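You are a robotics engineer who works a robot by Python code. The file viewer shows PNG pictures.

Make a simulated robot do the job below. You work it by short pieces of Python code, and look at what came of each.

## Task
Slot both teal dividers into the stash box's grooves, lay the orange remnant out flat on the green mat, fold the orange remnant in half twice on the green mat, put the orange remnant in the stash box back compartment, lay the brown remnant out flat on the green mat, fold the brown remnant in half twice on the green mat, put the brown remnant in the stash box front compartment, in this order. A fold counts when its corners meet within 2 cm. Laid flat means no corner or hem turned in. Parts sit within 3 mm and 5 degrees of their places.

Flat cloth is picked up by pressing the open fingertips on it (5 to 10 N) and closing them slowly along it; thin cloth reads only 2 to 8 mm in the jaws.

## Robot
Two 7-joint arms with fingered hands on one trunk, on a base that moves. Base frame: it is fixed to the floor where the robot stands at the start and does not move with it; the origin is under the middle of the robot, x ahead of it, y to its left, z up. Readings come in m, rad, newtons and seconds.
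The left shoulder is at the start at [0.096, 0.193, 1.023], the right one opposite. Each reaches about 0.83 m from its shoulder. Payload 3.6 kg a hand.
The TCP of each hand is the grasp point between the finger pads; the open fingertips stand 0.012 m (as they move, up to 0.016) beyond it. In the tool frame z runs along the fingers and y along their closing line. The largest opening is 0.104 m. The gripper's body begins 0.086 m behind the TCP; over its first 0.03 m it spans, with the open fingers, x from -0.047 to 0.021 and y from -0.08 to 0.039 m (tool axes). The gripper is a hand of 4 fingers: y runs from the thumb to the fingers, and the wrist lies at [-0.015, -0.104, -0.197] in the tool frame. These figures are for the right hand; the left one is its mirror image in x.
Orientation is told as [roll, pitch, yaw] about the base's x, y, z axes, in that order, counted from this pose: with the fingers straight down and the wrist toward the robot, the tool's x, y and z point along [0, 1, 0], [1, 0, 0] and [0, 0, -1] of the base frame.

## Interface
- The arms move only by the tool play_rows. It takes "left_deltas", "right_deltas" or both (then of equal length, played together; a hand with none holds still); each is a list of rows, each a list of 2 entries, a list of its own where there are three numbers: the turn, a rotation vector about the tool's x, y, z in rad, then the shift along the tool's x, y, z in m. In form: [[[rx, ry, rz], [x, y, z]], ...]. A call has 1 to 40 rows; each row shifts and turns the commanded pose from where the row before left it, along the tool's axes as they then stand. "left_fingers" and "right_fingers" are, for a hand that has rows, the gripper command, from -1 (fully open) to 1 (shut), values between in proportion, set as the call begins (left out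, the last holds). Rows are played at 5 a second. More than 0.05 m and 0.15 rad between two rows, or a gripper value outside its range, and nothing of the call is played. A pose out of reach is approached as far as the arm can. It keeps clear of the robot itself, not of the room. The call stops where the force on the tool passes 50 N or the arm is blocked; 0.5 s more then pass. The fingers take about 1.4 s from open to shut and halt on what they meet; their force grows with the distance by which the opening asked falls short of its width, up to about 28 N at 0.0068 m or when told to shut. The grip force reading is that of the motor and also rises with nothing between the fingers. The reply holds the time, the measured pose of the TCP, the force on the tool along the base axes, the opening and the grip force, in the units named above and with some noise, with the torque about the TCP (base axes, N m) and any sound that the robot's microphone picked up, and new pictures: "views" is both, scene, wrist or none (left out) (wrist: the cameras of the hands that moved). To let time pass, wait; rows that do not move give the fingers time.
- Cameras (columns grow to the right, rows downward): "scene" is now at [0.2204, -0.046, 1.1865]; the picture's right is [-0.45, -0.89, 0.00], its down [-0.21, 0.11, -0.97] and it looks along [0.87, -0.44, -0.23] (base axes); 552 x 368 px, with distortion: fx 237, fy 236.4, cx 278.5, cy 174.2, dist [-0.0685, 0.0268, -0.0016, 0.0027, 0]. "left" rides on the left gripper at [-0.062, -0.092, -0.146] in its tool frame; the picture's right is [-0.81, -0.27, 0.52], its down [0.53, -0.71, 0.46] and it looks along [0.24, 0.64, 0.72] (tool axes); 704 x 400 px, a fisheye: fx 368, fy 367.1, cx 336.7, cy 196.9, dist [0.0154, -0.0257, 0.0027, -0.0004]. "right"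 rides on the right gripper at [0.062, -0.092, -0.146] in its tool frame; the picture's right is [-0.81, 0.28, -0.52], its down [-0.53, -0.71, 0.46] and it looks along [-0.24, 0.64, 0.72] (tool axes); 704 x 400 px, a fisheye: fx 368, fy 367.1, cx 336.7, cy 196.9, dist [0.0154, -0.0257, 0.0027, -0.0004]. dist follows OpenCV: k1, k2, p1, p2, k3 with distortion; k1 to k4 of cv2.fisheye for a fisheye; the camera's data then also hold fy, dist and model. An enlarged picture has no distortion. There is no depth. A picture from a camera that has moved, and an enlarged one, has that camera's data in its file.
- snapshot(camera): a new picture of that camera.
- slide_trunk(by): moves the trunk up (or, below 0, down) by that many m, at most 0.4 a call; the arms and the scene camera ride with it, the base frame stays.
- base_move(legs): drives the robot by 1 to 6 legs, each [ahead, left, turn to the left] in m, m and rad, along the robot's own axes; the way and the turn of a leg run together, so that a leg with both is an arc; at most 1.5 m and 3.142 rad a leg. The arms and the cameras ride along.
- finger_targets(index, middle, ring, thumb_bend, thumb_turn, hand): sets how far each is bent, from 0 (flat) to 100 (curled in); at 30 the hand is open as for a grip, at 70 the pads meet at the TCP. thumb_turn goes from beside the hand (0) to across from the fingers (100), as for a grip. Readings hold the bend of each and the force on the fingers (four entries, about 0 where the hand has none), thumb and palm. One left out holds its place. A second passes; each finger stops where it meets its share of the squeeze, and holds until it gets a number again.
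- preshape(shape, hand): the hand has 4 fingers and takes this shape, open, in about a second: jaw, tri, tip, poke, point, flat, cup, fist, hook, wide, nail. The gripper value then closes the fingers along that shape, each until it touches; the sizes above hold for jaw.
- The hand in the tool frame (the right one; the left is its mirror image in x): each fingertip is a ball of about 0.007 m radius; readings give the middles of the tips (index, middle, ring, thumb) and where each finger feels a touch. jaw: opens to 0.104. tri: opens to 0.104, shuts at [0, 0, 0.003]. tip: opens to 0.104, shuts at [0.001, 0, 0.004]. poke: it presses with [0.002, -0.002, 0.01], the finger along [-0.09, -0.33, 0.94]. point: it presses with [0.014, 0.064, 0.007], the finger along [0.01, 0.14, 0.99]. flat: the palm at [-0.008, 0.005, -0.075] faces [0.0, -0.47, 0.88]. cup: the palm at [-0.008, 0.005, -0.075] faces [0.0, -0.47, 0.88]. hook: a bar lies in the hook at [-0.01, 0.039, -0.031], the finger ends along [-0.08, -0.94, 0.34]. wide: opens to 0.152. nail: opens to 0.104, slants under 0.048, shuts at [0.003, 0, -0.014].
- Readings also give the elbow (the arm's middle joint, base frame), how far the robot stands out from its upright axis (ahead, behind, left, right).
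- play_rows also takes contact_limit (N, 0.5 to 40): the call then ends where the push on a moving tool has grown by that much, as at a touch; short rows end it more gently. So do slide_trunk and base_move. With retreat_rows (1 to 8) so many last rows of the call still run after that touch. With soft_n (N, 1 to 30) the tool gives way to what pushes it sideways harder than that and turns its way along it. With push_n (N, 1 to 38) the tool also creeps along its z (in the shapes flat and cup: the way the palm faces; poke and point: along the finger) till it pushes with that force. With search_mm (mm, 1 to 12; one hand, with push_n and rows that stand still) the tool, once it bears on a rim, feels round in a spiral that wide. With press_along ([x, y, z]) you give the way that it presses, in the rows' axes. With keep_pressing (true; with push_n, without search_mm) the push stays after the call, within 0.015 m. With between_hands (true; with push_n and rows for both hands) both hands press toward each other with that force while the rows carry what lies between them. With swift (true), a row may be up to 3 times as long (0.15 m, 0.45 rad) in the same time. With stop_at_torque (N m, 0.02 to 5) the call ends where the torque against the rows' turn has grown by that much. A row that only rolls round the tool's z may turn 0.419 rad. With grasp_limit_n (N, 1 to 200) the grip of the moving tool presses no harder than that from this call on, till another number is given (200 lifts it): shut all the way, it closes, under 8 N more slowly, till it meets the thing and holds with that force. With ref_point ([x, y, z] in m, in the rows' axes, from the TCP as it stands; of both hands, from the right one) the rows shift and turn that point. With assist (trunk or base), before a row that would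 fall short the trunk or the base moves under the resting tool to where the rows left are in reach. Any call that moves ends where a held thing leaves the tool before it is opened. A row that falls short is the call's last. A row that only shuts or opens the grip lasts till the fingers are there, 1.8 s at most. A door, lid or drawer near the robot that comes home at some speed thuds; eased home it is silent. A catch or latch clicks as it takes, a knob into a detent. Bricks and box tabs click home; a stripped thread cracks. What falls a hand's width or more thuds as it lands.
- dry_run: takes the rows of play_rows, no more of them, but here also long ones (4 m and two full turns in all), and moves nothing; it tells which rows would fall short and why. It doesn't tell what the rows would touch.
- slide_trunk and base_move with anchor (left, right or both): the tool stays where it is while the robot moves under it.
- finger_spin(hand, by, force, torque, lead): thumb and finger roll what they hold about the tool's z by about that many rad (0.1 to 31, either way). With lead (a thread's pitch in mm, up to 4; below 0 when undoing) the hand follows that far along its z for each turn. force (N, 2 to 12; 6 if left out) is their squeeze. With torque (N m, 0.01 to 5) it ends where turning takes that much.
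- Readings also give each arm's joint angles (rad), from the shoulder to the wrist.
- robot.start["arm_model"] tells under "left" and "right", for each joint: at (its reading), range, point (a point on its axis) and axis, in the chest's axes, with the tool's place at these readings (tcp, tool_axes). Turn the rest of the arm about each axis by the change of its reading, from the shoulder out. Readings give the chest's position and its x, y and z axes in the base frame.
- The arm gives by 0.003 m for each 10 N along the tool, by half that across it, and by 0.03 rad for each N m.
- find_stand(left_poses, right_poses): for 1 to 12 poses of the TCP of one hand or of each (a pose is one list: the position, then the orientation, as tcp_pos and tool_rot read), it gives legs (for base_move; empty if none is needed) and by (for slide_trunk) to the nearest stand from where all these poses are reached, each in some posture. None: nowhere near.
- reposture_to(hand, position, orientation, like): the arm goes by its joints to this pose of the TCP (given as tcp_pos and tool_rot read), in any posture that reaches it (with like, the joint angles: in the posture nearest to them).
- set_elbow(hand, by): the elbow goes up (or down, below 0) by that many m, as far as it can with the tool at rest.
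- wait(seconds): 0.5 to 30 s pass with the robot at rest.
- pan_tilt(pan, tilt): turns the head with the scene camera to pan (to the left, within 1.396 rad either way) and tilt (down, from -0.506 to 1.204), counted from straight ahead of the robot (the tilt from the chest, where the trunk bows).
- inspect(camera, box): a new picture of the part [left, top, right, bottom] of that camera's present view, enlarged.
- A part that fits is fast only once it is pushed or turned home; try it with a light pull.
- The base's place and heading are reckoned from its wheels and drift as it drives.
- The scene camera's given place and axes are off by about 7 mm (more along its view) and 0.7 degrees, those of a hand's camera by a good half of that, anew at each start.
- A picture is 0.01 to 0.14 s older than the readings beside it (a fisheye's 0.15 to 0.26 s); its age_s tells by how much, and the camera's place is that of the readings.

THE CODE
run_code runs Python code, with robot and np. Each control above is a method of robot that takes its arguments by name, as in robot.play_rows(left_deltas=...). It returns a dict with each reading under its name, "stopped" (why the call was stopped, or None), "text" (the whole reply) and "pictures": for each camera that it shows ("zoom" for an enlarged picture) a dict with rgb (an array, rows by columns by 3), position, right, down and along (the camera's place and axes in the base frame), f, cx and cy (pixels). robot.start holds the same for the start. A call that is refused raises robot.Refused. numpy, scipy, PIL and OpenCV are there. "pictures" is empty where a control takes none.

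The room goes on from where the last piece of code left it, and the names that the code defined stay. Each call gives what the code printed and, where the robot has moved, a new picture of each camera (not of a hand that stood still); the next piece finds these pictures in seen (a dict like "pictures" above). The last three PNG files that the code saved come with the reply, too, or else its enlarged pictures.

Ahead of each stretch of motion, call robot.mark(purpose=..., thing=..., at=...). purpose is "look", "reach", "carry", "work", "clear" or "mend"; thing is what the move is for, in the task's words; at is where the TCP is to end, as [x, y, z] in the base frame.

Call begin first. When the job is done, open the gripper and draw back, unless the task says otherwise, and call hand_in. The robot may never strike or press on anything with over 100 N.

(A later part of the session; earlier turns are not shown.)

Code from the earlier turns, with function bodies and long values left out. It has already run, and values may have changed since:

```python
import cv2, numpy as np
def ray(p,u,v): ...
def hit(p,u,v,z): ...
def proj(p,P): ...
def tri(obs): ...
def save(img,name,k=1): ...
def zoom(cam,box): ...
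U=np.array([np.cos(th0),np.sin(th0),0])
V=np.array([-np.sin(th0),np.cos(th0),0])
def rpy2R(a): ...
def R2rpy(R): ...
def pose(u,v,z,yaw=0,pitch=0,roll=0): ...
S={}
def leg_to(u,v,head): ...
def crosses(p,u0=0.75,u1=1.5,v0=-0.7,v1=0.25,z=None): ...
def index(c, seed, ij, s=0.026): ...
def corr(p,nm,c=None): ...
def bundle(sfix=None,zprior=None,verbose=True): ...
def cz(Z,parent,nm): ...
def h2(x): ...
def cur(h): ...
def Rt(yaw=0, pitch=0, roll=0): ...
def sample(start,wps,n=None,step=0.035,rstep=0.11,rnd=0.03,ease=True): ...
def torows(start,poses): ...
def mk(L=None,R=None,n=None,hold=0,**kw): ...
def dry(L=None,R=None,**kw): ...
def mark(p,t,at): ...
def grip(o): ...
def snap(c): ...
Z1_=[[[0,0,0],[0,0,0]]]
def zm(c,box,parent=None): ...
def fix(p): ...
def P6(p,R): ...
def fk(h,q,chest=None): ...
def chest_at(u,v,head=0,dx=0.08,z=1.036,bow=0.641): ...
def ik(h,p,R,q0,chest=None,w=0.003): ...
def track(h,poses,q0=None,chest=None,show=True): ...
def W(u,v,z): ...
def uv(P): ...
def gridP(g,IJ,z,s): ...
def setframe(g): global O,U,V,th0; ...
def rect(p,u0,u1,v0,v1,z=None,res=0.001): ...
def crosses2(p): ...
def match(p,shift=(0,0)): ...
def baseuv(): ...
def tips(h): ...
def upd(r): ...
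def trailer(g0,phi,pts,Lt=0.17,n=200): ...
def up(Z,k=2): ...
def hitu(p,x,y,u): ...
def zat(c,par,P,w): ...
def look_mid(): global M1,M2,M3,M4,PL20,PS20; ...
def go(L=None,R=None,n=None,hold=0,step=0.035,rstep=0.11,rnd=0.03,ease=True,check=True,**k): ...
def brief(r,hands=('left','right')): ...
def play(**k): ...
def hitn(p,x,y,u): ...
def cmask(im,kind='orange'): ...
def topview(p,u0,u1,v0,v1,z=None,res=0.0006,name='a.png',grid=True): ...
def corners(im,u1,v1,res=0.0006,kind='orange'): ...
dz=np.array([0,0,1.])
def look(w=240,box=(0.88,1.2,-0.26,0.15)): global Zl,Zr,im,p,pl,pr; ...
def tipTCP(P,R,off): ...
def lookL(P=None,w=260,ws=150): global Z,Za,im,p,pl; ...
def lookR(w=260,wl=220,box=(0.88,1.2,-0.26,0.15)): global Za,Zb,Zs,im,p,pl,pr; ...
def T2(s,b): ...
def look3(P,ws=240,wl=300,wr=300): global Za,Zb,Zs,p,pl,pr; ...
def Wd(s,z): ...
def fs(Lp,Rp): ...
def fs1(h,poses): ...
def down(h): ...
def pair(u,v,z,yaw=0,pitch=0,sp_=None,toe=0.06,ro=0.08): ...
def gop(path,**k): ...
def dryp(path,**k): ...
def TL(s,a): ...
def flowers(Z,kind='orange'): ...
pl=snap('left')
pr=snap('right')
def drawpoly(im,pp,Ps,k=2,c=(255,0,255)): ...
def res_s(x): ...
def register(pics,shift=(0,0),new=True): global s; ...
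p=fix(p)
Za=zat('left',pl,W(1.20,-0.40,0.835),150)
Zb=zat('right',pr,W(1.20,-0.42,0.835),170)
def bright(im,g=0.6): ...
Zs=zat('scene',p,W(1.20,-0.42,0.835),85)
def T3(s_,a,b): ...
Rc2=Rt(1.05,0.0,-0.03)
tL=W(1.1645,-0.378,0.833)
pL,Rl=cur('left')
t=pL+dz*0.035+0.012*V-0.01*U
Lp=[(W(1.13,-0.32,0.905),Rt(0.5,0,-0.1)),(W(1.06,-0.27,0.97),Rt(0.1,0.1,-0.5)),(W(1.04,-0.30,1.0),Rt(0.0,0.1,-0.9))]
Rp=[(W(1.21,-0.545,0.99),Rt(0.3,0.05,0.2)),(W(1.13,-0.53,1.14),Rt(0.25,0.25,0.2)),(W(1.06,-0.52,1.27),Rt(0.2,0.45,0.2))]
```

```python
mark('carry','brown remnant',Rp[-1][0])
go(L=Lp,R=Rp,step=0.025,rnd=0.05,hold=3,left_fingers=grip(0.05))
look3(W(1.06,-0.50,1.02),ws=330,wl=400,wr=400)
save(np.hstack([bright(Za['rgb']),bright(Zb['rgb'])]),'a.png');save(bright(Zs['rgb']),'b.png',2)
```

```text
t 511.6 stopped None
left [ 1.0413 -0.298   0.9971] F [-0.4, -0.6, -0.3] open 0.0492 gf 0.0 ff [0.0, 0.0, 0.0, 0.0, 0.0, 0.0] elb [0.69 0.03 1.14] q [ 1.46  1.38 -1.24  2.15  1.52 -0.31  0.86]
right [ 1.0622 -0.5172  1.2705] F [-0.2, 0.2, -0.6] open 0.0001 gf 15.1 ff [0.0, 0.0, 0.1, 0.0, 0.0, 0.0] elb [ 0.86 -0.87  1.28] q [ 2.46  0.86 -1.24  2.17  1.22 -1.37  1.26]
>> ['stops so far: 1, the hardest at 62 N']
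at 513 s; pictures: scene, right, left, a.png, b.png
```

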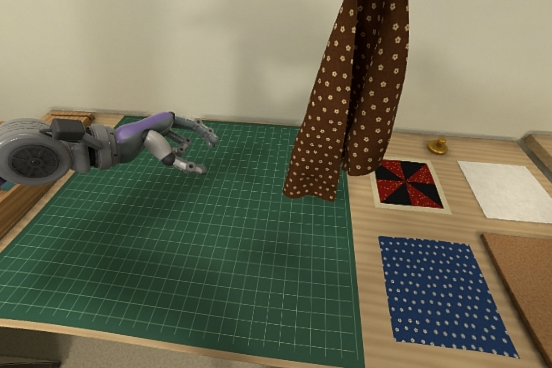

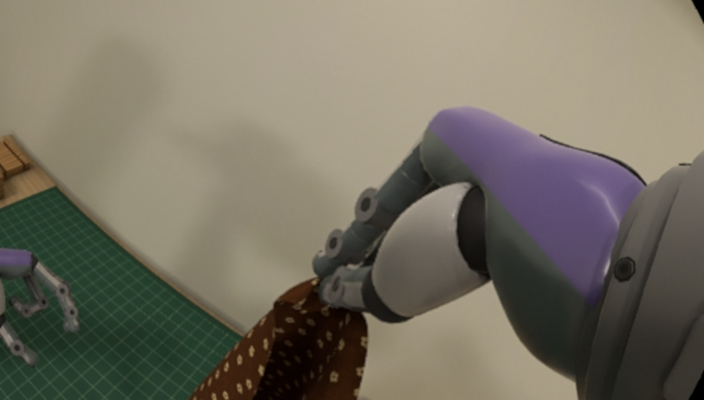

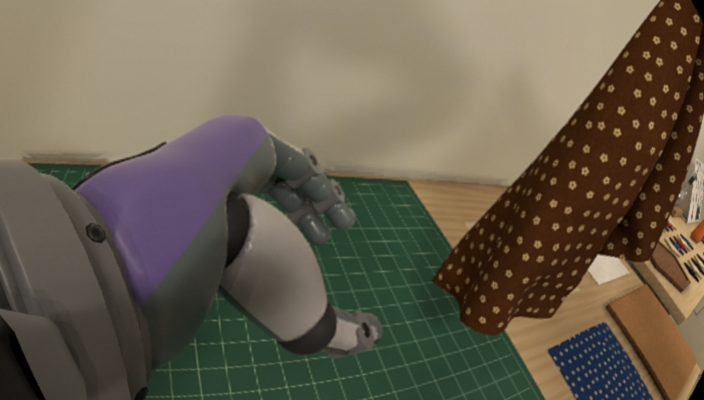

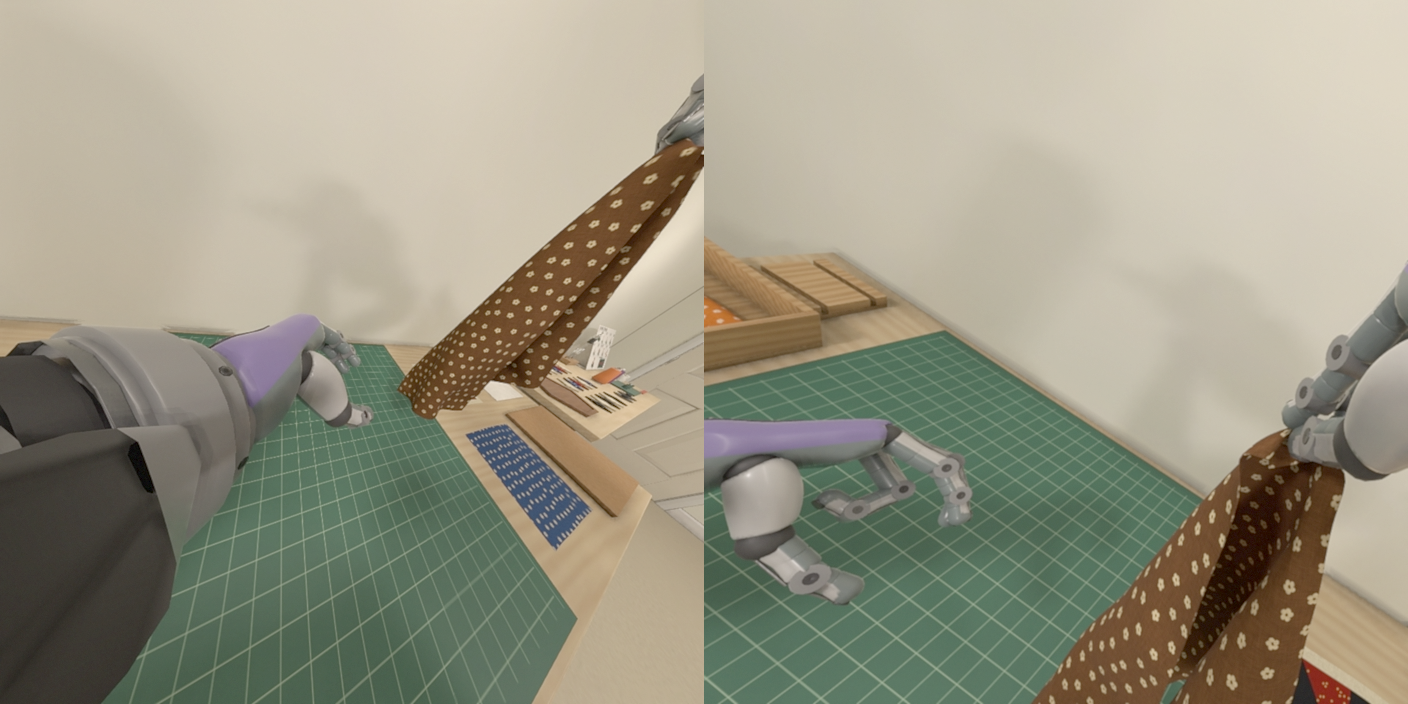

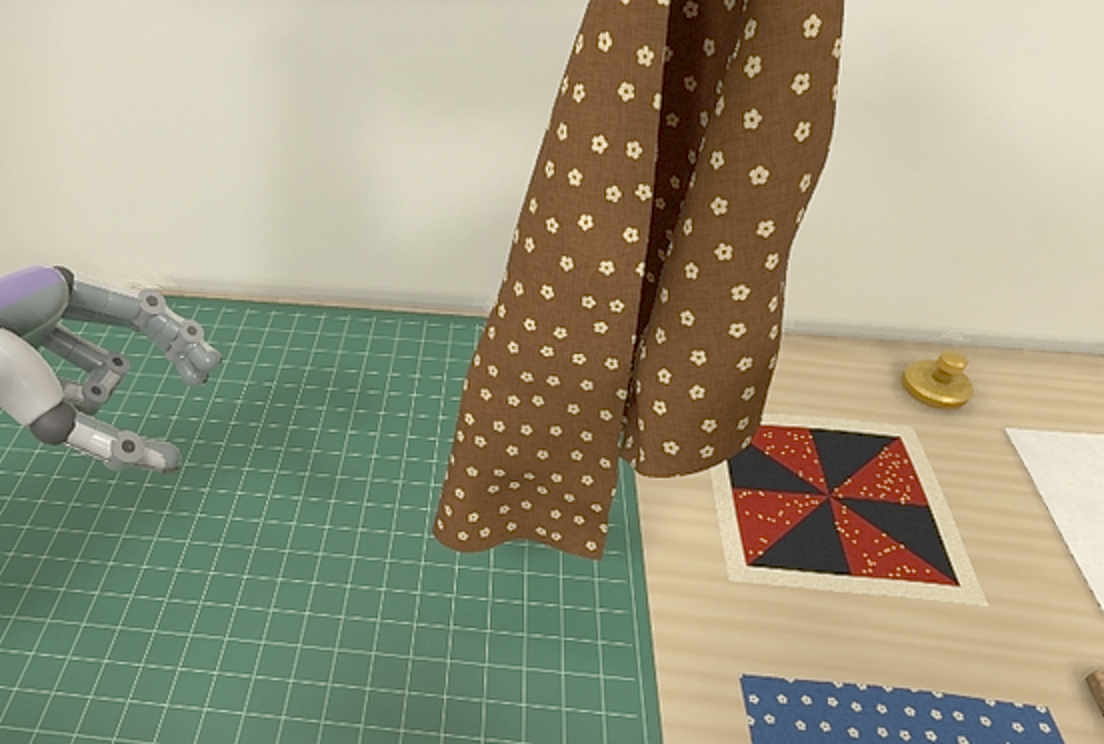

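```python
Za=zm('left',[400,130,700,400],pl);Zb=zm('right',[130,230,400,400],pr)
Zs=zm('scene',[250,100,430,220],p)
save(np.hstack([bright(Za['rgb']),bright(Zb['rgb'])]),'a.png');save(bright(Zs['rgb']),'b.png',2)
```

```text
at 517 s; pictures: a.png, b.png
```

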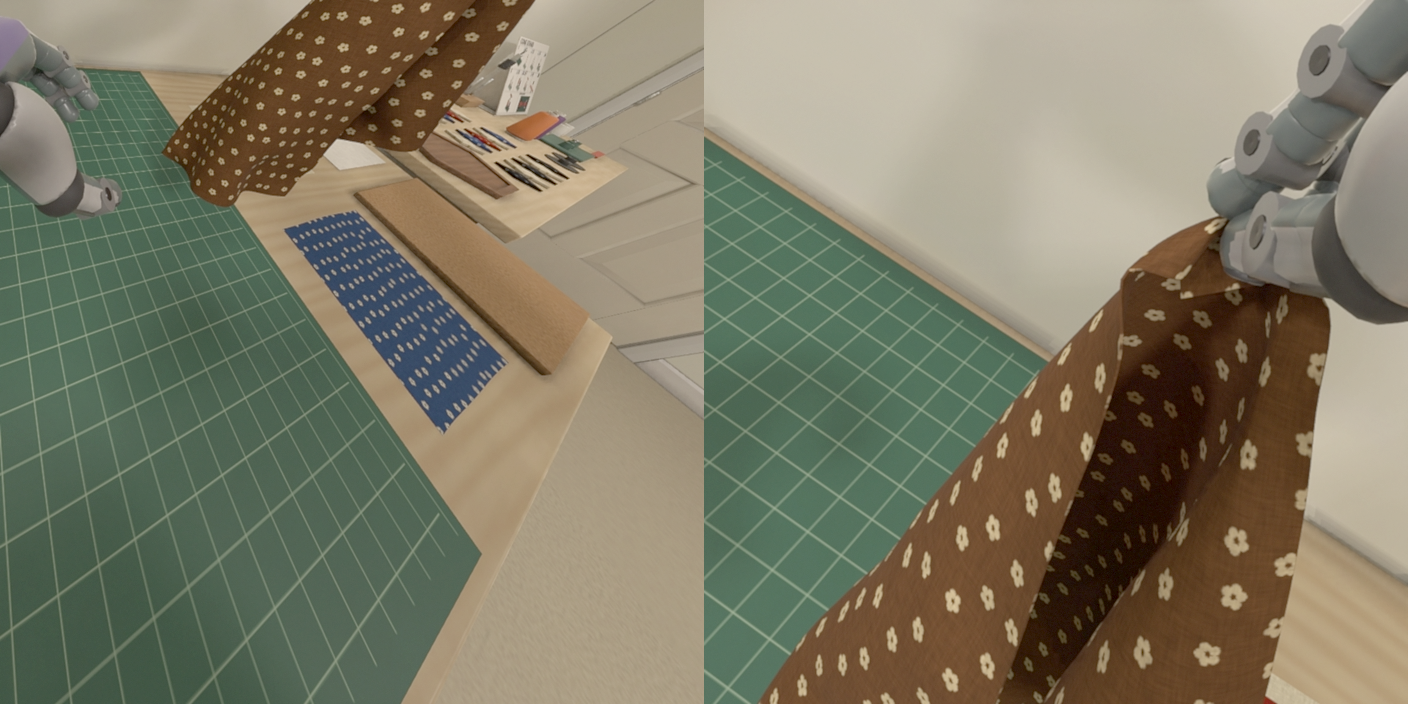

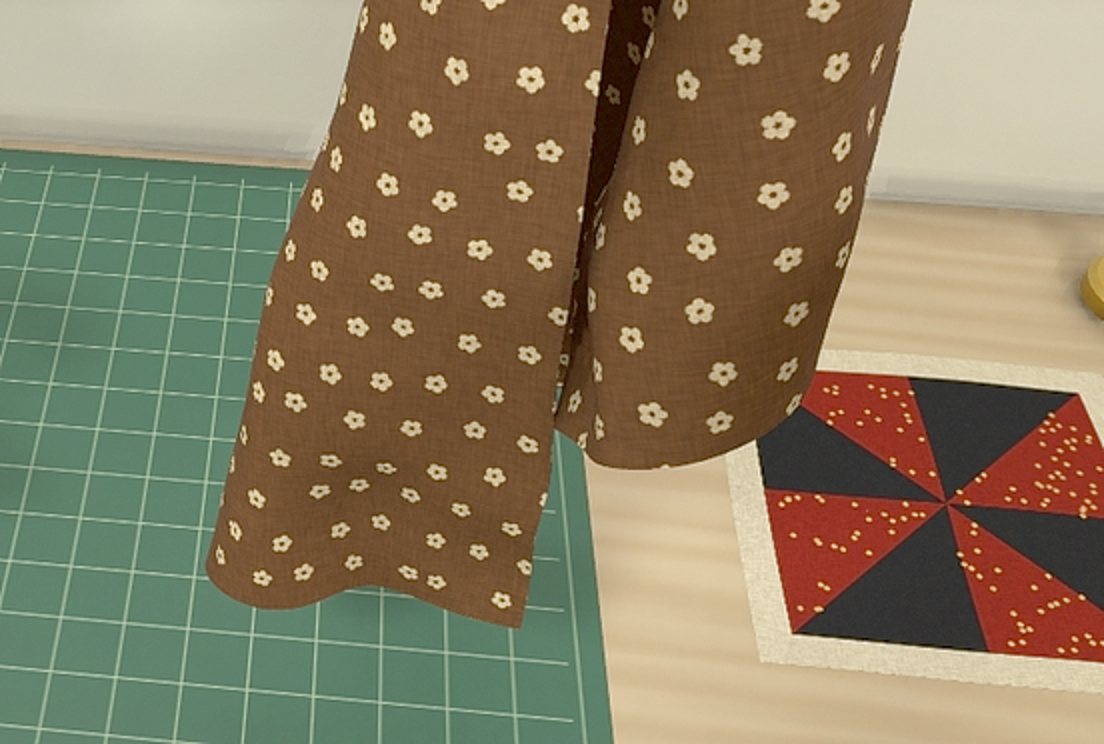

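```python
print('C2',TL((522,628),(287,195)))
print('C5?',TL((555,428),(338,138)),TL((600,462),(372,146)))
print('apex',TL((250,605),(222,207)))
print('C6',[uv(hit(Za,162,153,z)).round(3) for z in (0.822,0.84,0.86)])
look3(W(1.05,-0.51,0.91),ws=90,wl=110,wr=200)
save(np.hstack([bright(Za['rgb']),bright(Zb['rgb'])]),'a.png');save(bright(Zs['rgb']),'b.png',2)
```

```text
C2 (array([ 1.0062, -0.5401,  0.9303]), [0.0004, 0.0004])
C5? (array([ 1.0144, -0.534 ,  1.0119]), [0.0008, 0.0008]) (array([ 0.9959, -0.542 ,  1.0216]), [0.0015, 0.0015])
apex (array([ 1.0126, -0.4571,  0.9202]), [0.0003, 0.0003])
C6 [array([ 1.147, -0.522,  0.822]), array([ 1.135, -0.505,  0.84 ]), array([ 1.121, -0.485,  0.86 ])]
at 521 s; pictures: a.png, b.png
```

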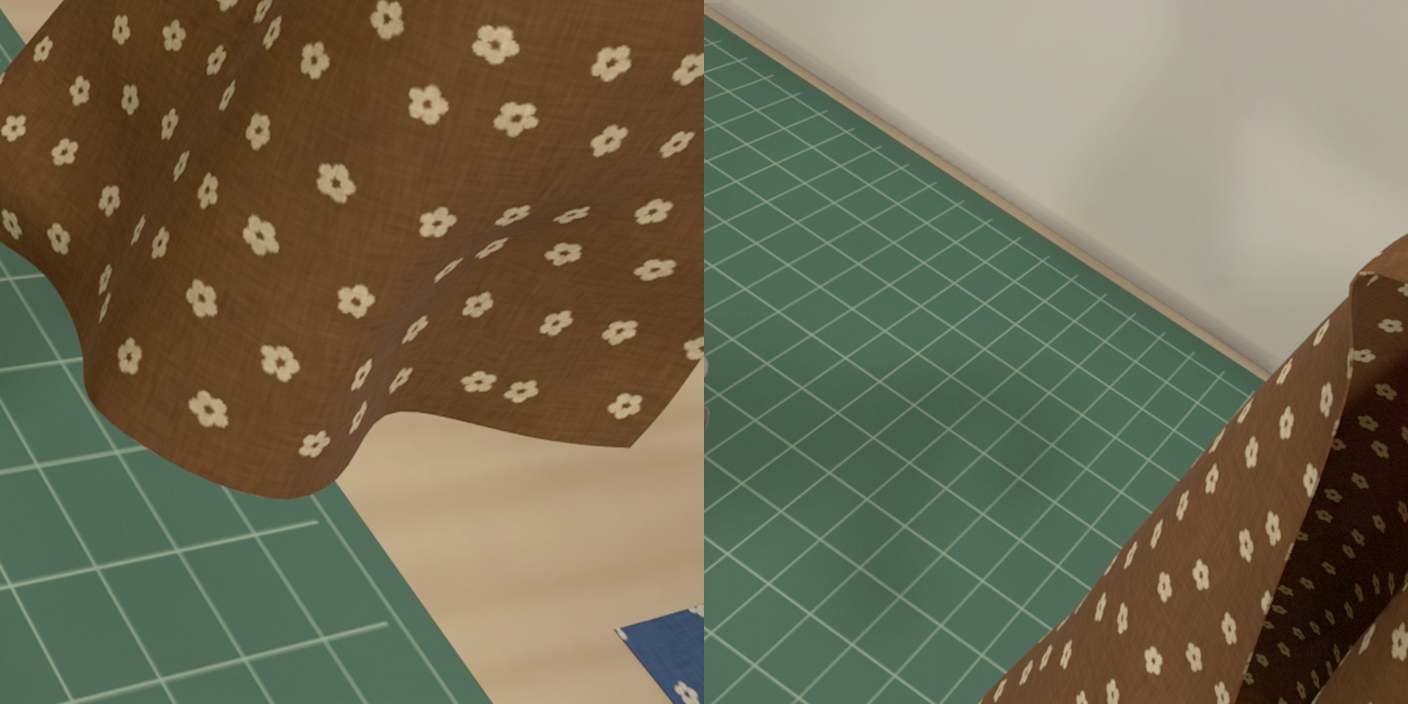

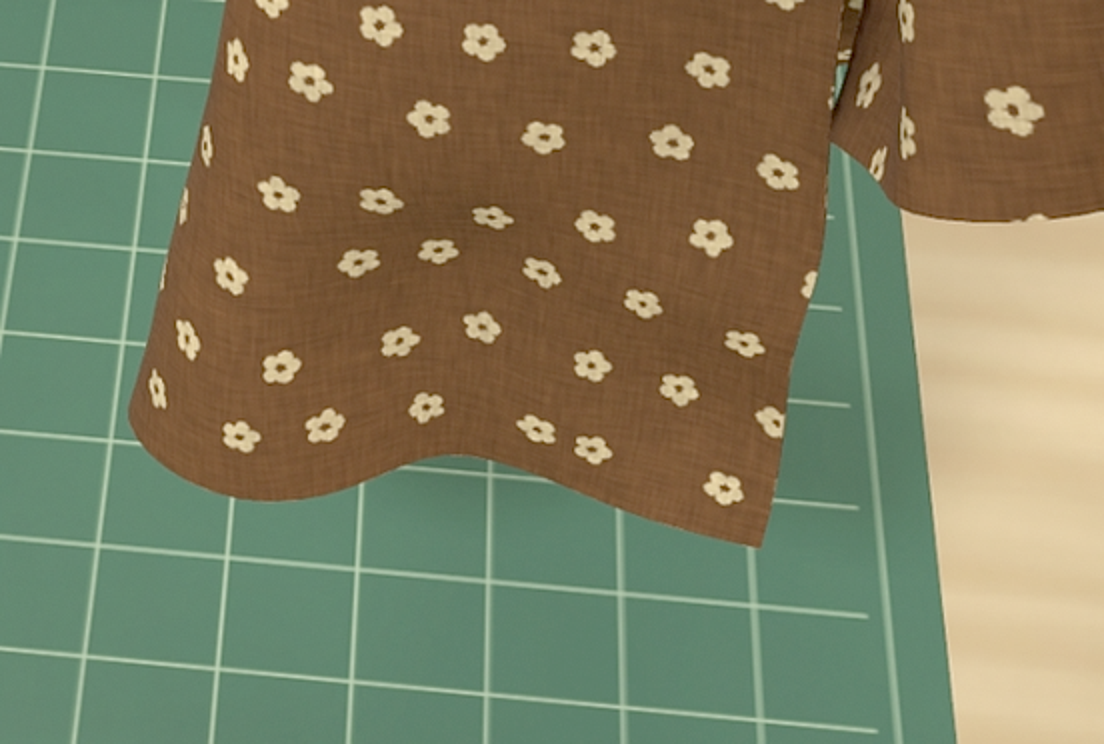

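```python
qR=np.array(S['right_joint angles']);qL=np.array(S['left_joint angles'])
for pos in [(1.08,-0.55,1.27),(1.12,-0.62,1.27),(1.14,-0.47,1.27)]:
  for pit in (0.45,0.1):
    q=qR.copy();out=[]
    for y in np.arange(0.0,-2.01,-0.25):
        q,e,el=ik('right',W(*pos),Rt(y,pit,0.1),q)
        if y<-0.9: out.append((round(y,2),round(e,3),q.round(1).tolist()))
    print(pos,pit);[print('   ',o) for o in out]
for pos in [(1.04,-0.47,0.955),(1.08,-0.42,0.955)]:
    q=qL.copy();print('left',pos)
    for y in np.arange(0.0,1.8,0.25):
        q,e,el=ik('left',W(*pos),Rt(y,0.0,-1.3),q);print('   ',round(y,2),round(e,3),q.round(1),el.round(2))
```

```text
(1.08, -0.55, 1.27) 0.45
    (np.float64(-1.0), np.float64(0.0), [3.0, 0.2, -2.0, 1.7, 1.5, -2.0, 2.1])
    (np.float64(-1.25), np.float64(0.019), [3.0, 0.1, -2.1, 1.5, 1.7, -2.0, 2.2])
    (np.float64(-1.5), np.float64(0.027), [3.0, -0.2, -2.5, 1.1, 2.0, -2.0, 2.1])
    (np.float64(-1.75), np.float64(0.04), [3.0, -0.3, -2.6, 1.1, 2.1, -2.0, 2.2])
    (np.float64(-2.0), np.float64(0.07), [3.0, -0.2, -2.6, 1.1, 2.2, -2.0, 2.4])
(1.08, -0.55, 1.27) 0.1
    (np.float64(-1.0), np.float64(0.0), [2.9, 0.3, -1.8, 1.5, 1.6, -2.0, 2.0])
    (np.float64(-1.25), np.float64(0.0), [3.0, 0.2, -2.0, 1.4, 1.8, -2.0, 2.2])
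    (np.float64(-1.5), np.float64(0.013), [3.0, 0.1, -2.2, 1.2, 2.0, -2.0, 2.3])
    (np.float64(-1.75), np.float64(0.025), [3.0, -0.2, -2.6, 0.9, 2.3, -2.0, 2.2])
    (np.float64(-2.0), np.float64(0.038), [3.0, -0.1, -2.6, 1.0, 2.4, -2.0, 2.5])
(1.12, -0.62, 1.27) 0.45
    (np.float64(-1.0), np.float64(0.0), [2.9, 0.4, -1.9, 1.7, 1.3, -2.0, 2.0])
    (np.float64(-1.25), np.float64(0.0), [2.9, 0.2, -2.1, 1.5, 1.5, -2.0, 2.1])
    (np.float64(-1.5), np.float64(0.0), [3.0, 0.0, -2.4, 1.2, 1.8, -2.0, 2.1])
    (np.float64(-1.75), np.float64(0.02), [3.0, -0.1, -2.6, 1.1, 1.9, -2.0, 2.2])
    (np.float64(-2.0), np.float64(0.057), [3.0, -0.1, -2.6, 1.1, 2.0, -2.0, 2.3])
(1.12, -0.62, 1.27) 0.1
    (np.float64(-1.0), np.float64(0.0), [2.8, 0.5, -1.7, 1.5, 1.4, -2.0, 1.9])
    (np.float64(-1.25), np.float64(0.0), [2.9, 0.4, -2.0, 1.4, 1.6, -2.0, 2.0])
    (np.float64(-1.5), np.float64(0.0), [2.9, 0.2, -2.2, 1.2, 1.8, -2.0, 2.1])
    (np.float64(-1.75), np.float64(0.0), [3.0, 0.0, -2.5, 1.0, 2.1, -2.0, 2.2])
    (np.float64(-2.0), np.float64(0.024), [3.0, 0.0, -2.6, 1.0, 2.2, -2.0, 2.4])
(1.14, -0.47, 1.27) 0.45
    (np.float64(-1.0), np.float64(0.0), [2.8, -0.1, -1.9, 1.2, 1.4, -2.0, 1.9])
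    (np.float64(-1.25), np.float64(0.0), [2.8, -0.3, -2.3, 0.8, 1.7, -2.0, 1.9])
    (np.float64(-1.5), np.float64(0.025), [2.8, -0.4, -2.5, 0.7, 1.9, -2.0, 2.0])
    (np.float64(-1.75), np.float64(0.059), [2.9, -0.4, -2.6, 0.8, 2.1, -2.0, 2.1])
    (np.float64(-2.0), np.float64(0.095), [2.9, -0.4, -2.6, 0.8, 2.2, -2.0, 2.4])
(1.14, -0.47, 1.27) 0.1
    (np.float64(-1.0), np.float64(0.0), [2.7, 0.0, -1.7, 1.0, 1.5, -2.0, 1.9])
    (np.float64(-1.25), np.float64(0.0), [2.8, -0.2, -2.0, 0.7, 1.7, -2.0, 1.9])
    (np.float64(-1.5), np.float64(0.009), [2.8, -0.4, -2.6, 0.5, 2.2, -2.0, 1.9])
    (np.float64(-1.75), np.float64(0.035), [2.9, -0.3, -2.6, 0.6, 2.3, -2.0, 2.2])
    (np.float64(-2.0), np.float64(0.059), [2.9, -0.3, -2.6, 0.7, 2.4, -2.0, 2.4])
left (1.04, -0.47, 0.955)
    0.0 0.0 [ 0.9  0.8 -0.8  2.1  0.9 -0.4  1.3] [ 0.74 -0.07  0.97]
    0.25 0.0 [ 0.6  0.5 -0.5  2.2  0.4 -0.6  1.5] [ 0.68 -0.14  0.9 ]
    0.5 0.0 [ 0.4  0.2 -0.5  2.3 -0.  -0.8  1.6] [ 0.63 -0.22  0.87]
    0.75 0.0 [ 0.2 -0.1 -0.5  2.3 -0.4 -0.7  1.6] [ 0.58 -0.31  0.88]
    1.0 0.0 [ 0.1 -0.4 -0.5  2.2 -0.9 -0.6  1.8] [ 0.55 -0.4   0.91]
    1.25 0.0 [ 0.1 -0.4 -0.6  2.1 -1.4 -0.8  2.2] [ 0.56 -0.42  0.91]
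    1.5 0.0 [ 0.3 -0.4 -0.8  1.9 -1.6 -1.2  2.4] [ 0.6  -0.42  0.9 ]
    1.75 0.0 [ 0.5 -0.4 -0.8  1.7 -1.6 -1.7  2.6] [ 0.67 -0.42  0.9 ]
left (1.08, -0.42, 0.955)
    0.0 0.001 [ 1.5  1.  -1.5  1.9  1.5  0.   1.1] [ 0.79 -0.02  1.08]
    0.25 0.0 [ 1.8  1.  -2.   2.1  2.4  0.6  0.3] [ 0.81 -0.03  1.12]
    0.5 0.0 [ 1.8  0.9 -2.   2.2  2.6  1.   0.1] [ 0.83 -0.04  1.11]
    0.75 0.0 [ 1.7  0.7 -1.9  2.2  2.7  1.4  0.1] [ 0.85 -0.08  1.08]
    1.0 0.0 [ 1.6  0.6 -1.8  2.2  2.8  1.7  0. ] [ 0.87 -0.12  1.05]
    1.25 0.0 [ 1.4  0.4 -1.7  2.1  2.7  2.  -0.1] [ 0.87 -0.17  1.01]
    1.5 0.0 [ 1.   0.2 -1.3  1.9  2.3  2.  -0.4] [ 0.81 -0.24  0.92]
    1.75 0.0 [ 0.9 -0.1 -1.   1.7  2.   2.  -0.5] [ 0.78 -0.31  0.91]
at 521 s; pictures: none, as the robot has not moved
```

```python
for pos in [(1.07,-0.50,0.955)]:
  for ro in(-0.4,-0.7,-1.0):
    q=qL.copy();print('left',pos,ro)
    q,e,el=ik('left',W(1.04,-0.35,0.97),Rt(0.2,0,-0.5),np.array([1.61,1.31,-1.29,2.23,0.9,-0.76,1.33]))
    for y in np.arange(0.3,1.6,0.15):
        q,e,el=ik('left',W(*pos),Rt(y,0.0,ro),q)
        if y>0.8: print('   ',round(y,2),round(e,3),q.round(1),el.round(2))
Rp=[(W(1.09,-0.55,1.27),Rt(-0.45,0.3,0.15)),(W(1.11,-0.57,1.27),Rt(-1.1,0.2,0.1))]
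Lp=[(W(1.02,-0.36,0.99),Rt(0.4,0.05,-0.65)),(W(0.99,-0.46,0.99),Rt(1.0,0.0,-0.7))]
dry(L=Lp,R=Rp)
dry(L=Lp+[(W(1.07,-0.51,0.955),Rt(1.25,0,-0.7))],R=Rp+Rp[-1:])
```

```text
left (1.07, -0.5, 0.955) -0.4
    0.9 0.0 [ 1.8  0.2 -1.5  1.9  0.6 -2.   2.5] [ 0.93 -0.24  1.1 ]
    1.05 0.0 [ 1.9  0.1 -1.6  1.8  0.8 -2.   2.7] [ 0.94 -0.26  1.14]
    1.2 0.0 [ 2.   0.  -1.7  1.7  1.  -2.   2.9] [ 0.94 -0.28  1.16]
    1.35 0.005 [ 2.  -0.  -1.7  1.6  1.1 -2.   3. ] [ 0.94 -0.29  1.17]
    1.5 0.021 [ 2.  -0.1 -1.7  1.5  1.2 -2.   3. ] [ 0.94 -0.31  1.18]
left (1.07, -0.5, 0.955) -0.7
    0.9 0.0 [ 1.5  0.2 -1.3  2.1  0.1 -2.   2.4] [ 0.89 -0.22  1.02]
    1.05 0.0 [ 1.8  0.2 -1.6  2.   0.5 -2.   2.9] [ 0.93 -0.23  1.1 ]
    1.2 0.013 [ 1.9  0.1 -1.7  1.9  0.6 -2.   3. ] [ 0.94 -0.25  1.12]
    1.35 0.035 [ 1.9  0.1 -1.6  1.8  0.7 -2.   3. ] [ 0.94 -0.26  1.12]
    1.5 0.055 [ 1.9  0.  -1.6  1.7  0.8 -2.   3. ] [ 0.94 -0.28  1.13]
left (1.07, -0.5, 0.955) -1.0
    0.9 0.0 [ 1.1  0.3 -1.2  2.2 -0.3 -1.7  2.4] [ 0.83 -0.21  0.95]
    1.05 0.0 [ 1.1  0.2 -1.2  2.1 -0.4 -1.9  2.4] [ 0.83 -0.24  0.94]
    1.2 0.0 [ 1.1  0.1 -1.2  2.  -0.5 -2.   2.4] [ 0.83 -0.27  0.94]
    1.35 0.0 [ 1.  -0.1 -1.1  1.9 -0.8 -2.   2.3] [ 0.8  -0.32  0.92]
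    1.5 0.0 [ 0.9 -0.2 -1.   1.8 -1.  -2.   2.3] [ 0.78 -0.36  0.92]
left hand would fall short: row 8, 9, 10, 11, 12, 13, 14, 15, 16 (row 8: joint 4 at its end (1 is at the shoulder); short by 0.013 m and 0.087 rad; another posture of the arm reaches the last pose; with assist the robot looks for a place from which the rows are in reach)
left fingertips at the last pose, as now bent (base frame): [[0.617, -0.919, 0.993], [0.611, -0.906, 0.982], [0.554, -0.877, 1.017], [0.555, -0.939, 0.988]]
right fingertips at the last pose, as now bent (base frame): [[0.635, -1.082, 1.268], [0.613, -1.08, 1.266], [0.596, -1.061, 1.332], [0.627, -1.072, 1.265]]
left hand would fall short: row 7, 8, 9, 10, 11, 12 (row 7: joint 4 at its end (1 is at the shoulder); short by 0.015 m and 0.087 rad; another posture of the arm reaches the last pose; with assist the robot looks for a place from which the rows are in reach)
left fingertips at the last pose, as now bent (base frame): [[0.655, -0.996, 0.958], [0.647, -0.985, 0.947], [0.584, -0.97, 0.982], [0.6, -1.031, 0.953]]
right fingertips at the last pose, as now bent (base frame): [[0.635, -1.082, 1.268], [0.613, -1.08, 1.266], [0.596, -1.061, 1.331], [0.627, -1.072, 1.265]]
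at 524 s; pictures: scene
```

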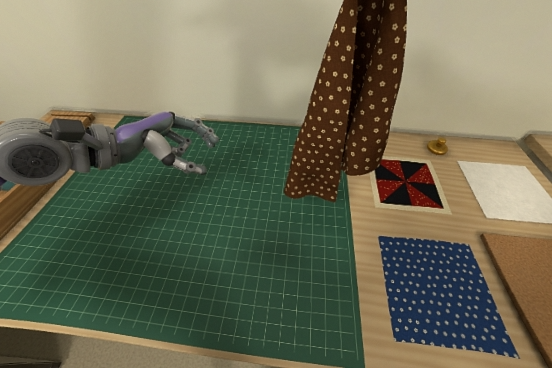

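```python
Rp=[(W(1.12,-0.545,1.27),Rt(-0.45,0.3,0.25)),(W(1.17,-0.56,1.27),Rt(-1.15,0.2,0.3))]
Lp=[(W(1.05,-0.34,0.99),Rt(0.35,0.05,-0.6)),(W(1.07,-0.42,0.99),Rt(0.85,0.0,-0.55))]
dry(L=Lp,R=Rp)
for y,ro in[(1.0,-0.6),(1.2,-0.6),(1.2,-0.9)]:
    print(y,ro);dry(L=Lp+[(W(1.09,-0.49,0.98),Rt(y,0,ro)),(W(1.135,-0.51,0.95),Rt(y,0,ro))],R=Rp+Rp[-1:]*2)
```

```text
every row is in reach
left fingertips at the last pose, as now bent (base frame): [[0.707, -0.933, 0.992], [0.702, -0.919, 0.982], [0.652, -0.886, 1.025], [0.642, -0.944, 0.988]]
right fingertips at the last pose, as now bent (base frame): [[0.691, -1.106, 1.27], [0.67, -1.104, 1.264], [0.641, -1.083, 1.324], [0.684, -1.096, 1.265]]
1.0 -0.6
every row is in reach
left fingertips at the last pose, as now bent (base frame): [[0.713, -1.039, 0.952], [0.706, -1.026, 0.942], [0.651, -0.999, 0.982], [0.65, -1.059, 0.948]]
right fingertips at the last pose, as now bent (base frame): [[0.691, -1.106, 1.27], [0.67, -1.104, 1.264], [0.641, -1.083, 1.324], [0.684, -1.096, 1.265]]
1.2 -0.6
every row is in reach
left fingertips at the last pose, as now bent (base frame): [[0.711, -1.032, 0.952], [0.702, -1.021, 0.942], [0.643, -1.006, 0.982], [0.654, -1.064, 0.948]]
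right fingertips at the last pose, as now bent (base frame): [[0.691, -1.106, 1.27], [0.67, -1.104, 1.264], [0.641, -1.083, 1.324], [0.684, -1.097, 1.265]]
1.2 -0.9
every row is in reach
left fingertips at the last pose, as now bent (base frame): [[0.71, -1.032, 0.955], [0.704, -1.023, 0.941], [0.638, -1.0, 0.966], [0.654, -1.065, 0.949]]
right fingertips at the last pose, as now bent (base frame): [[0.691, -1.106, 1.27], [0.67, -1.104, 1.264], [0.641, -1.083, 1.324], [0.684, -1.096, 1.265]]
at 527 s; pictures: scene
```

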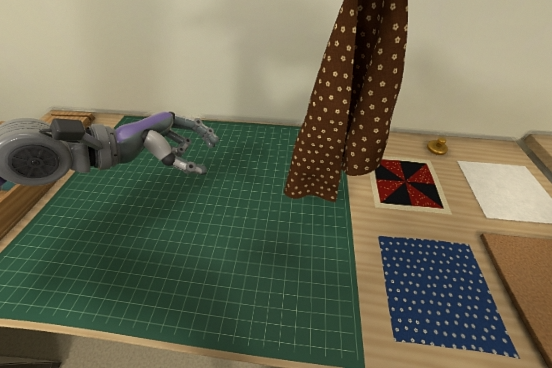

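```python
mark('reach','brown remnant',Lp[-1][0])
go(L=Lp,R=Rp,step=0.02,rstep=0.07,rnd=0.05,hold=4)
look3(W(1.15,-0.53,0.97),ws=200,wl=300,wr=400)
save(np.hstack([bright(Za['rgb']),bright(Zb['rgb'])]),'a.png');save(bright(Zs['rgb']),'b.png',2)
```

```text
t 533.7 stopped None
left [ 1.0677 -0.4214  0.9901] F [-0.3, 0.1, -0.1] open 0.0492 gf 0.0 ff [0.1, 0.1, 0.0, 0.0, 0.1, 0.0] elb [ 0.89 -0.14  1.07] q [ 1.62  0.47 -1.26  2.22  0.45 -1.98  2.32]
right [ 1.1682 -0.5614  1.2709] F [0.7, 0.0, -0.4] open 0.0001 gf 14.9 ff [0.0, 0.0, 0.0, 0.0, 0.1, 0.0] elb [ 0.9  -0.71  1.36] q [ 2.68  0.28 -1.71  1.35  1.25 -1.99  2.06]
>> ['stops so far: 1, the hardest at 62 N']
at 535 s; pictures: scene, right, left, a.png, b.png
```

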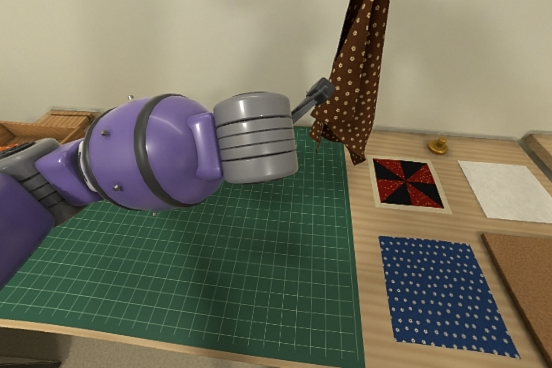

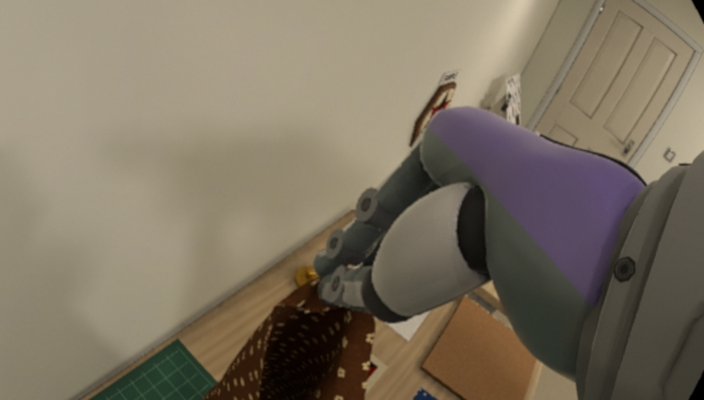

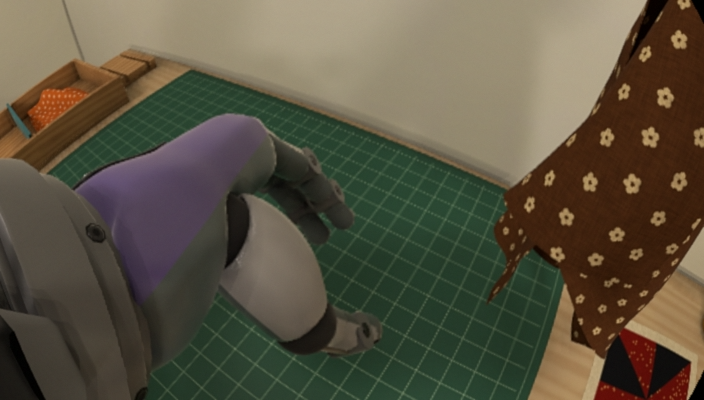

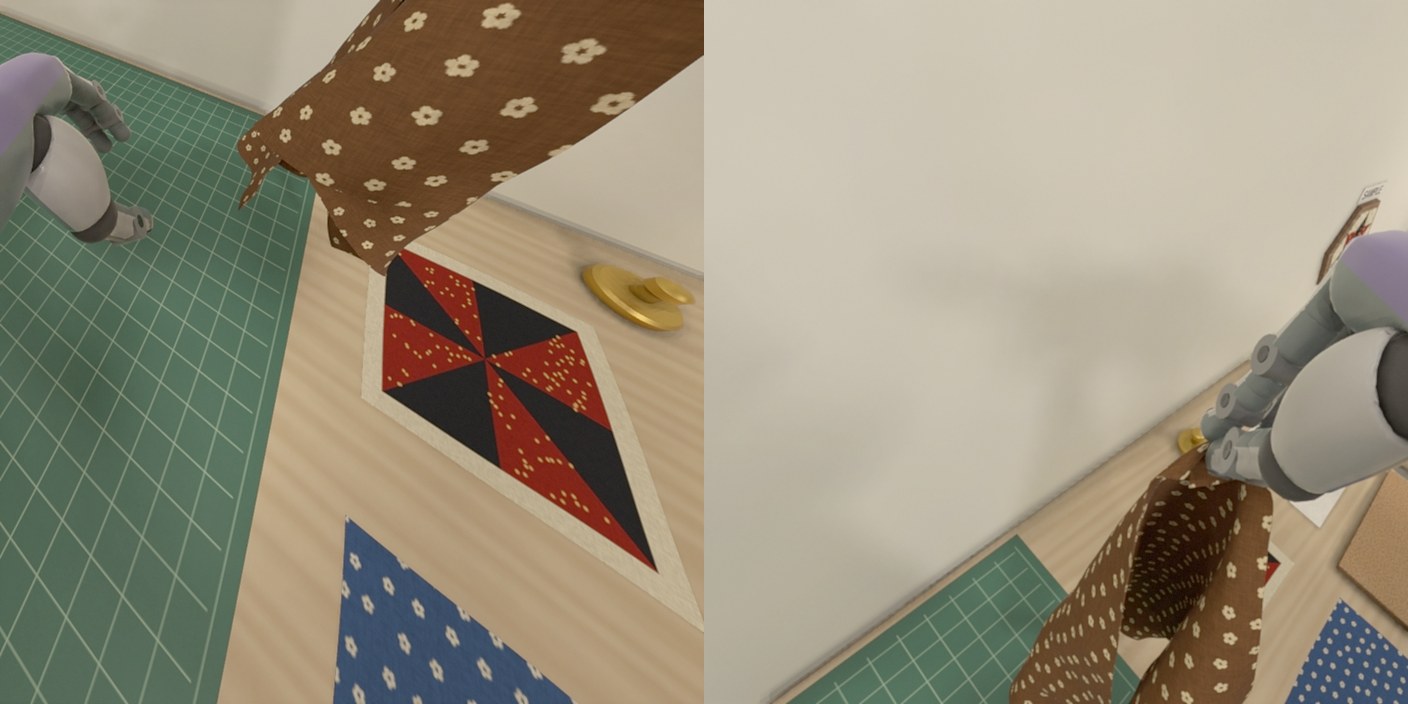

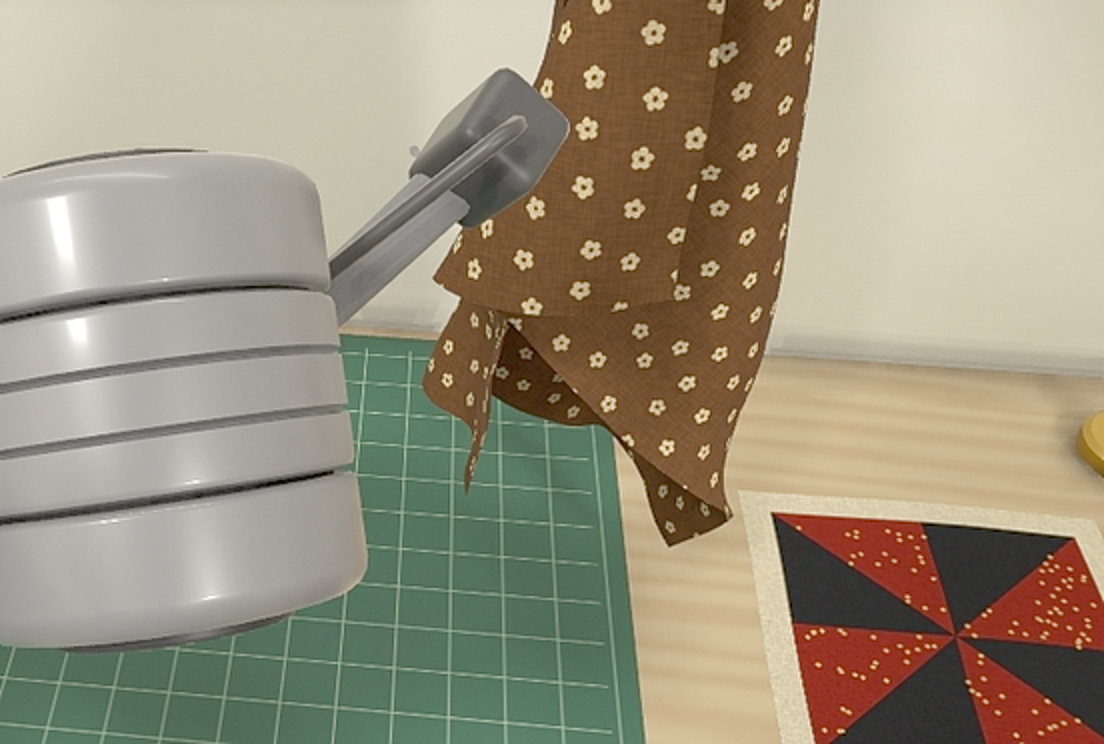

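```python
pl=snap('left');p=snap('scene')
Za=zm('left',[450,170,600,320],pl);Zs=zm('scene',[295,112,355,160],p)
save(bright(Za['rgb']),'a.png');save(bright(Zs['rgb']),'b.png',2)
```

```text
at 539 s; pictures: a.png, b.png
```

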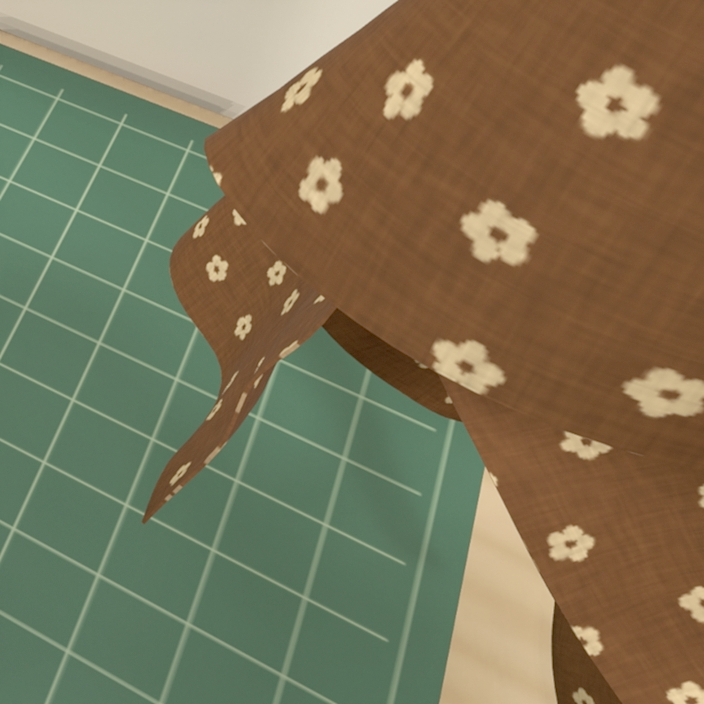

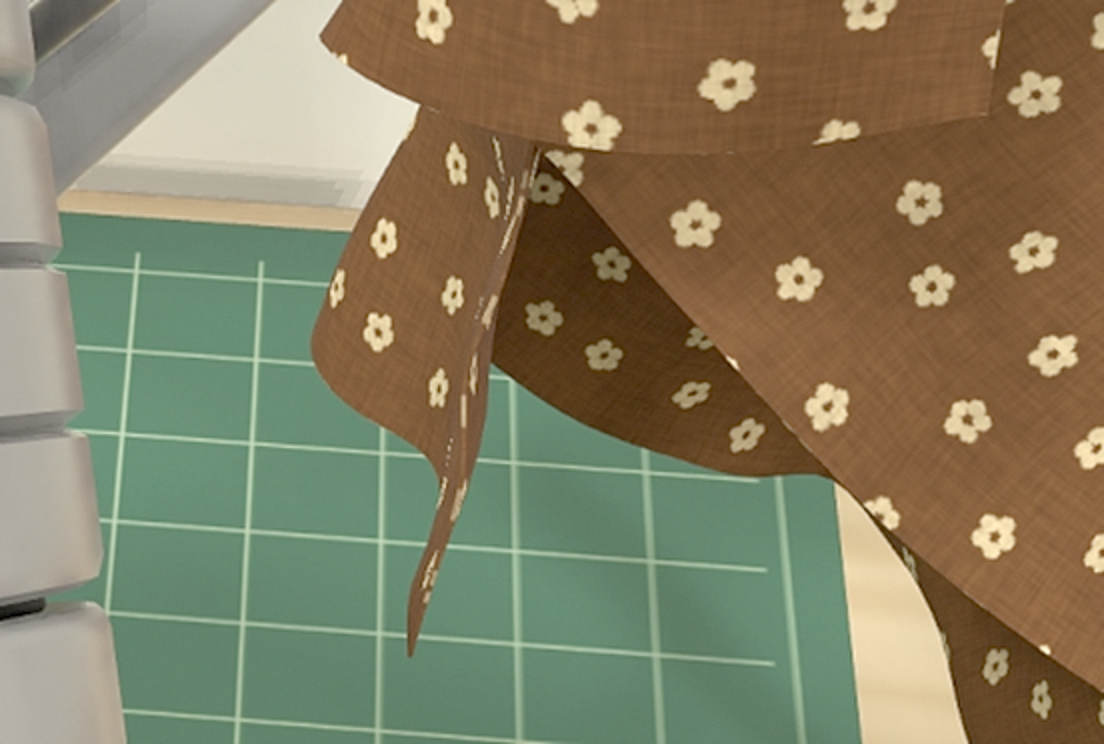

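```python
pR,Rr=cur('right')
def onsphere(Z,x,y,c,r):
    a=hit(Z,x,y,1.2);b=hit(Z,x,y,0.8);ts=np.linspace(0,1,2001);P=a+ts[:,None]*(b-a);d=np.abs(np.linalg.norm(P-c,axis=1)-r)
    d[P[:,2]>c[2]-0.15]=9
    return uv(P[d.argmin()]).round(4)
print('C2',TL((410,657),(143,523)),onsphere(Zs,h2(410),h2(657),pR,0.3456),onsphere(Za,143,523,pR,0.3456))
print('hem flower 26mm',TL((458,500),(213,452)),onsphere(Zs,h2(458),h2(500),pR,0.3456-0.026))
print('hemB dip',TL((440,470),(222,385)))
print('apexB',TL((313,350),(170,265)))
print('over apex',TL((320,37),(205,145)),'over fl',TL((590,125),(465,365)),'C5',onsphere(Zs,h2(990),h2(115),pR,0.263))
print(uv(Za['position']).round(3),uv(Zs['position']).round(3))
pr=snap('right');Zb=zm('right',[150,300,350,400],pr);print(proj(pr,W(1.13,-0.53,0.93)),proj(Zb,W(1.13,-0.53,0.93)))
Zb=zm('right',[0,250,500,400],pr);print(proj(Zb,W(1.13,-0.53,0.93)));save(bright(Zb['rgb']),'a.png')
```

```text
C2 (array([ 1.1281, -0.5036,  0.9289]), [0.0004, 0.0004]) [ 1.1236 -0.5027  0.9332] [ 1.1257 -0.5035  0.9328]
hem flower 26mm (array([ 1.1327, -0.507 ,  0.9548]), [0.0004, 0.0004]) [ 1.1283 -0.5061  0.9586]
hemB dip (array([ 1.1691, -0.5086,  0.9284]), [0.0006, 0.0006])
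apexB (array([ 1.1988, -0.4899,  0.9252]), [0.0008, 0.0008])
over apex (array([ 1.1191, -0.4802,  1.0371]), [0.0009, 0.0009]) over fl (array([ 1.0828, -0.5082,  1.0541]), [0.0015, 0.0015]) C5 [ 1.1527 -0.5679  1.0084]
[ 0.987 -0.474  1.157] [ 0.752 -0.457  1.29 ]
[261.3721 458.3351] [396.3871 762.4648]
[446.1982 454.7581]
at 542 s; pictures: a.png
```

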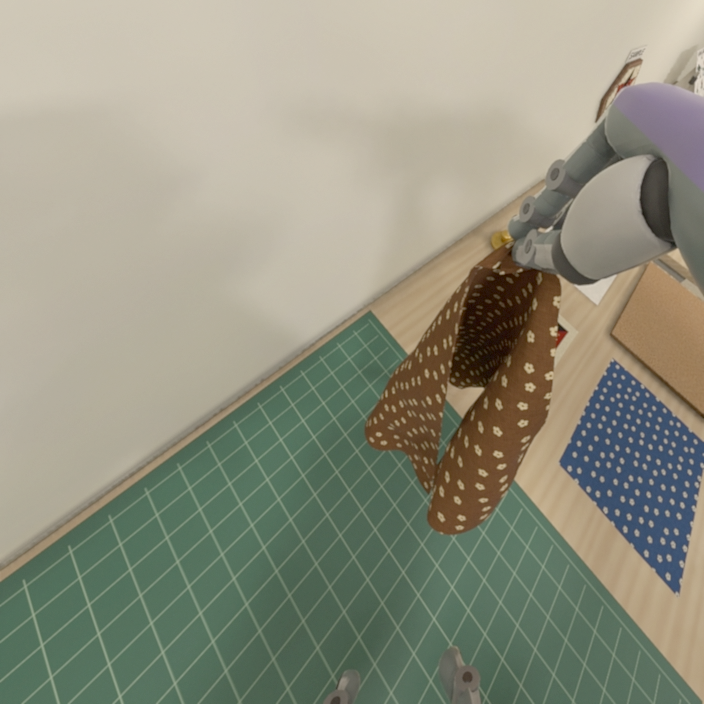

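```python
Rg=Rt(1.2,0,-1.1);Pg=W(1.141,-0.506,0.952)
Lp=[(W(1.06,-0.46,0.985),Rt(1.05,0,-0.9)),(Pg-0.06*Rg[:,2],Rg),(Pg-0.025*Rg[:,2],Rg)]
dry(L=Lp+[(Pg,Rg)])
q=np.array(S['left_joint angles'])
for a,b in Lp+[(Pg,Rg)]:
    q,e,el=ik('left',a,b,q);print(q.round(2),round(e,4),el.round(2))
```

```text
left hand would fall short: row 6, 7 (row 6: joint 6, 7 at its end (1 is at the shoulder); short by 0.014 m and 0.105 rad; another posture of the arm reaches the last pose; with assist the robot looks for a place from which the rows are in reach)
left fingertips at the last pose, as now bent (base frame): [[0.72, -1.031, 0.958], [0.715, -1.024, 0.942], [0.648, -0.998, 0.955], [0.664, -1.065, 0.95]]
[ 1.13  0.21 -1.09  2.24 -0.36 -2.01  2.2 ] 0.0003 [ 0.83 -0.23  0.94]
[ 1.12  0.11 -1.19  2.01 -0.58 -1.92  2.44] 0.0 [ 0.83 -0.26  0.94]
[ 1.14  0.08 -1.17  1.87 -0.56 -1.82  2.48] 0.0 [ 0.84 -0.27  0.94]
[ 1.16  0.05 -1.16  1.76 -0.55 -1.75  2.52] 0.0 [ 0.84 -0.28  0.95]
at 545 s; pictures: scene
```

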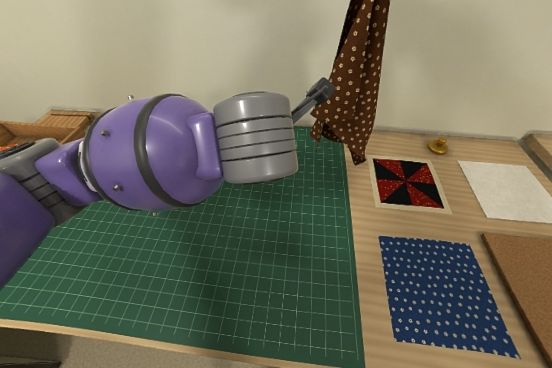

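```python
for y,ro in[(1.0,-1.05),(1.1,-0.95),(1.05,-1.15),(0.95,-1.1)]:
    Rg=Rt(y,0,ro)
    ap=U*0.9-dz*0.4
    Lp=[(W(1.07,-0.465,0.982),Rt(0.92,0,-0.8)),(Pg-0.05*ap,Rg),(Pg-0.025*ap,Rg)]
    t=robot.dry_run(**mk(Lp+[(Pg,Rg)],None))['text'];print(y,ro,t.split('\n')[0][:150])
```

```text
1.0 -1.05 every row is in reach
1.1 -0.95 every row is in reach
1.05 -1.15 every row is in reach
0.95 -1.1 every row is in reach
at 548 s; pictures: scene
```

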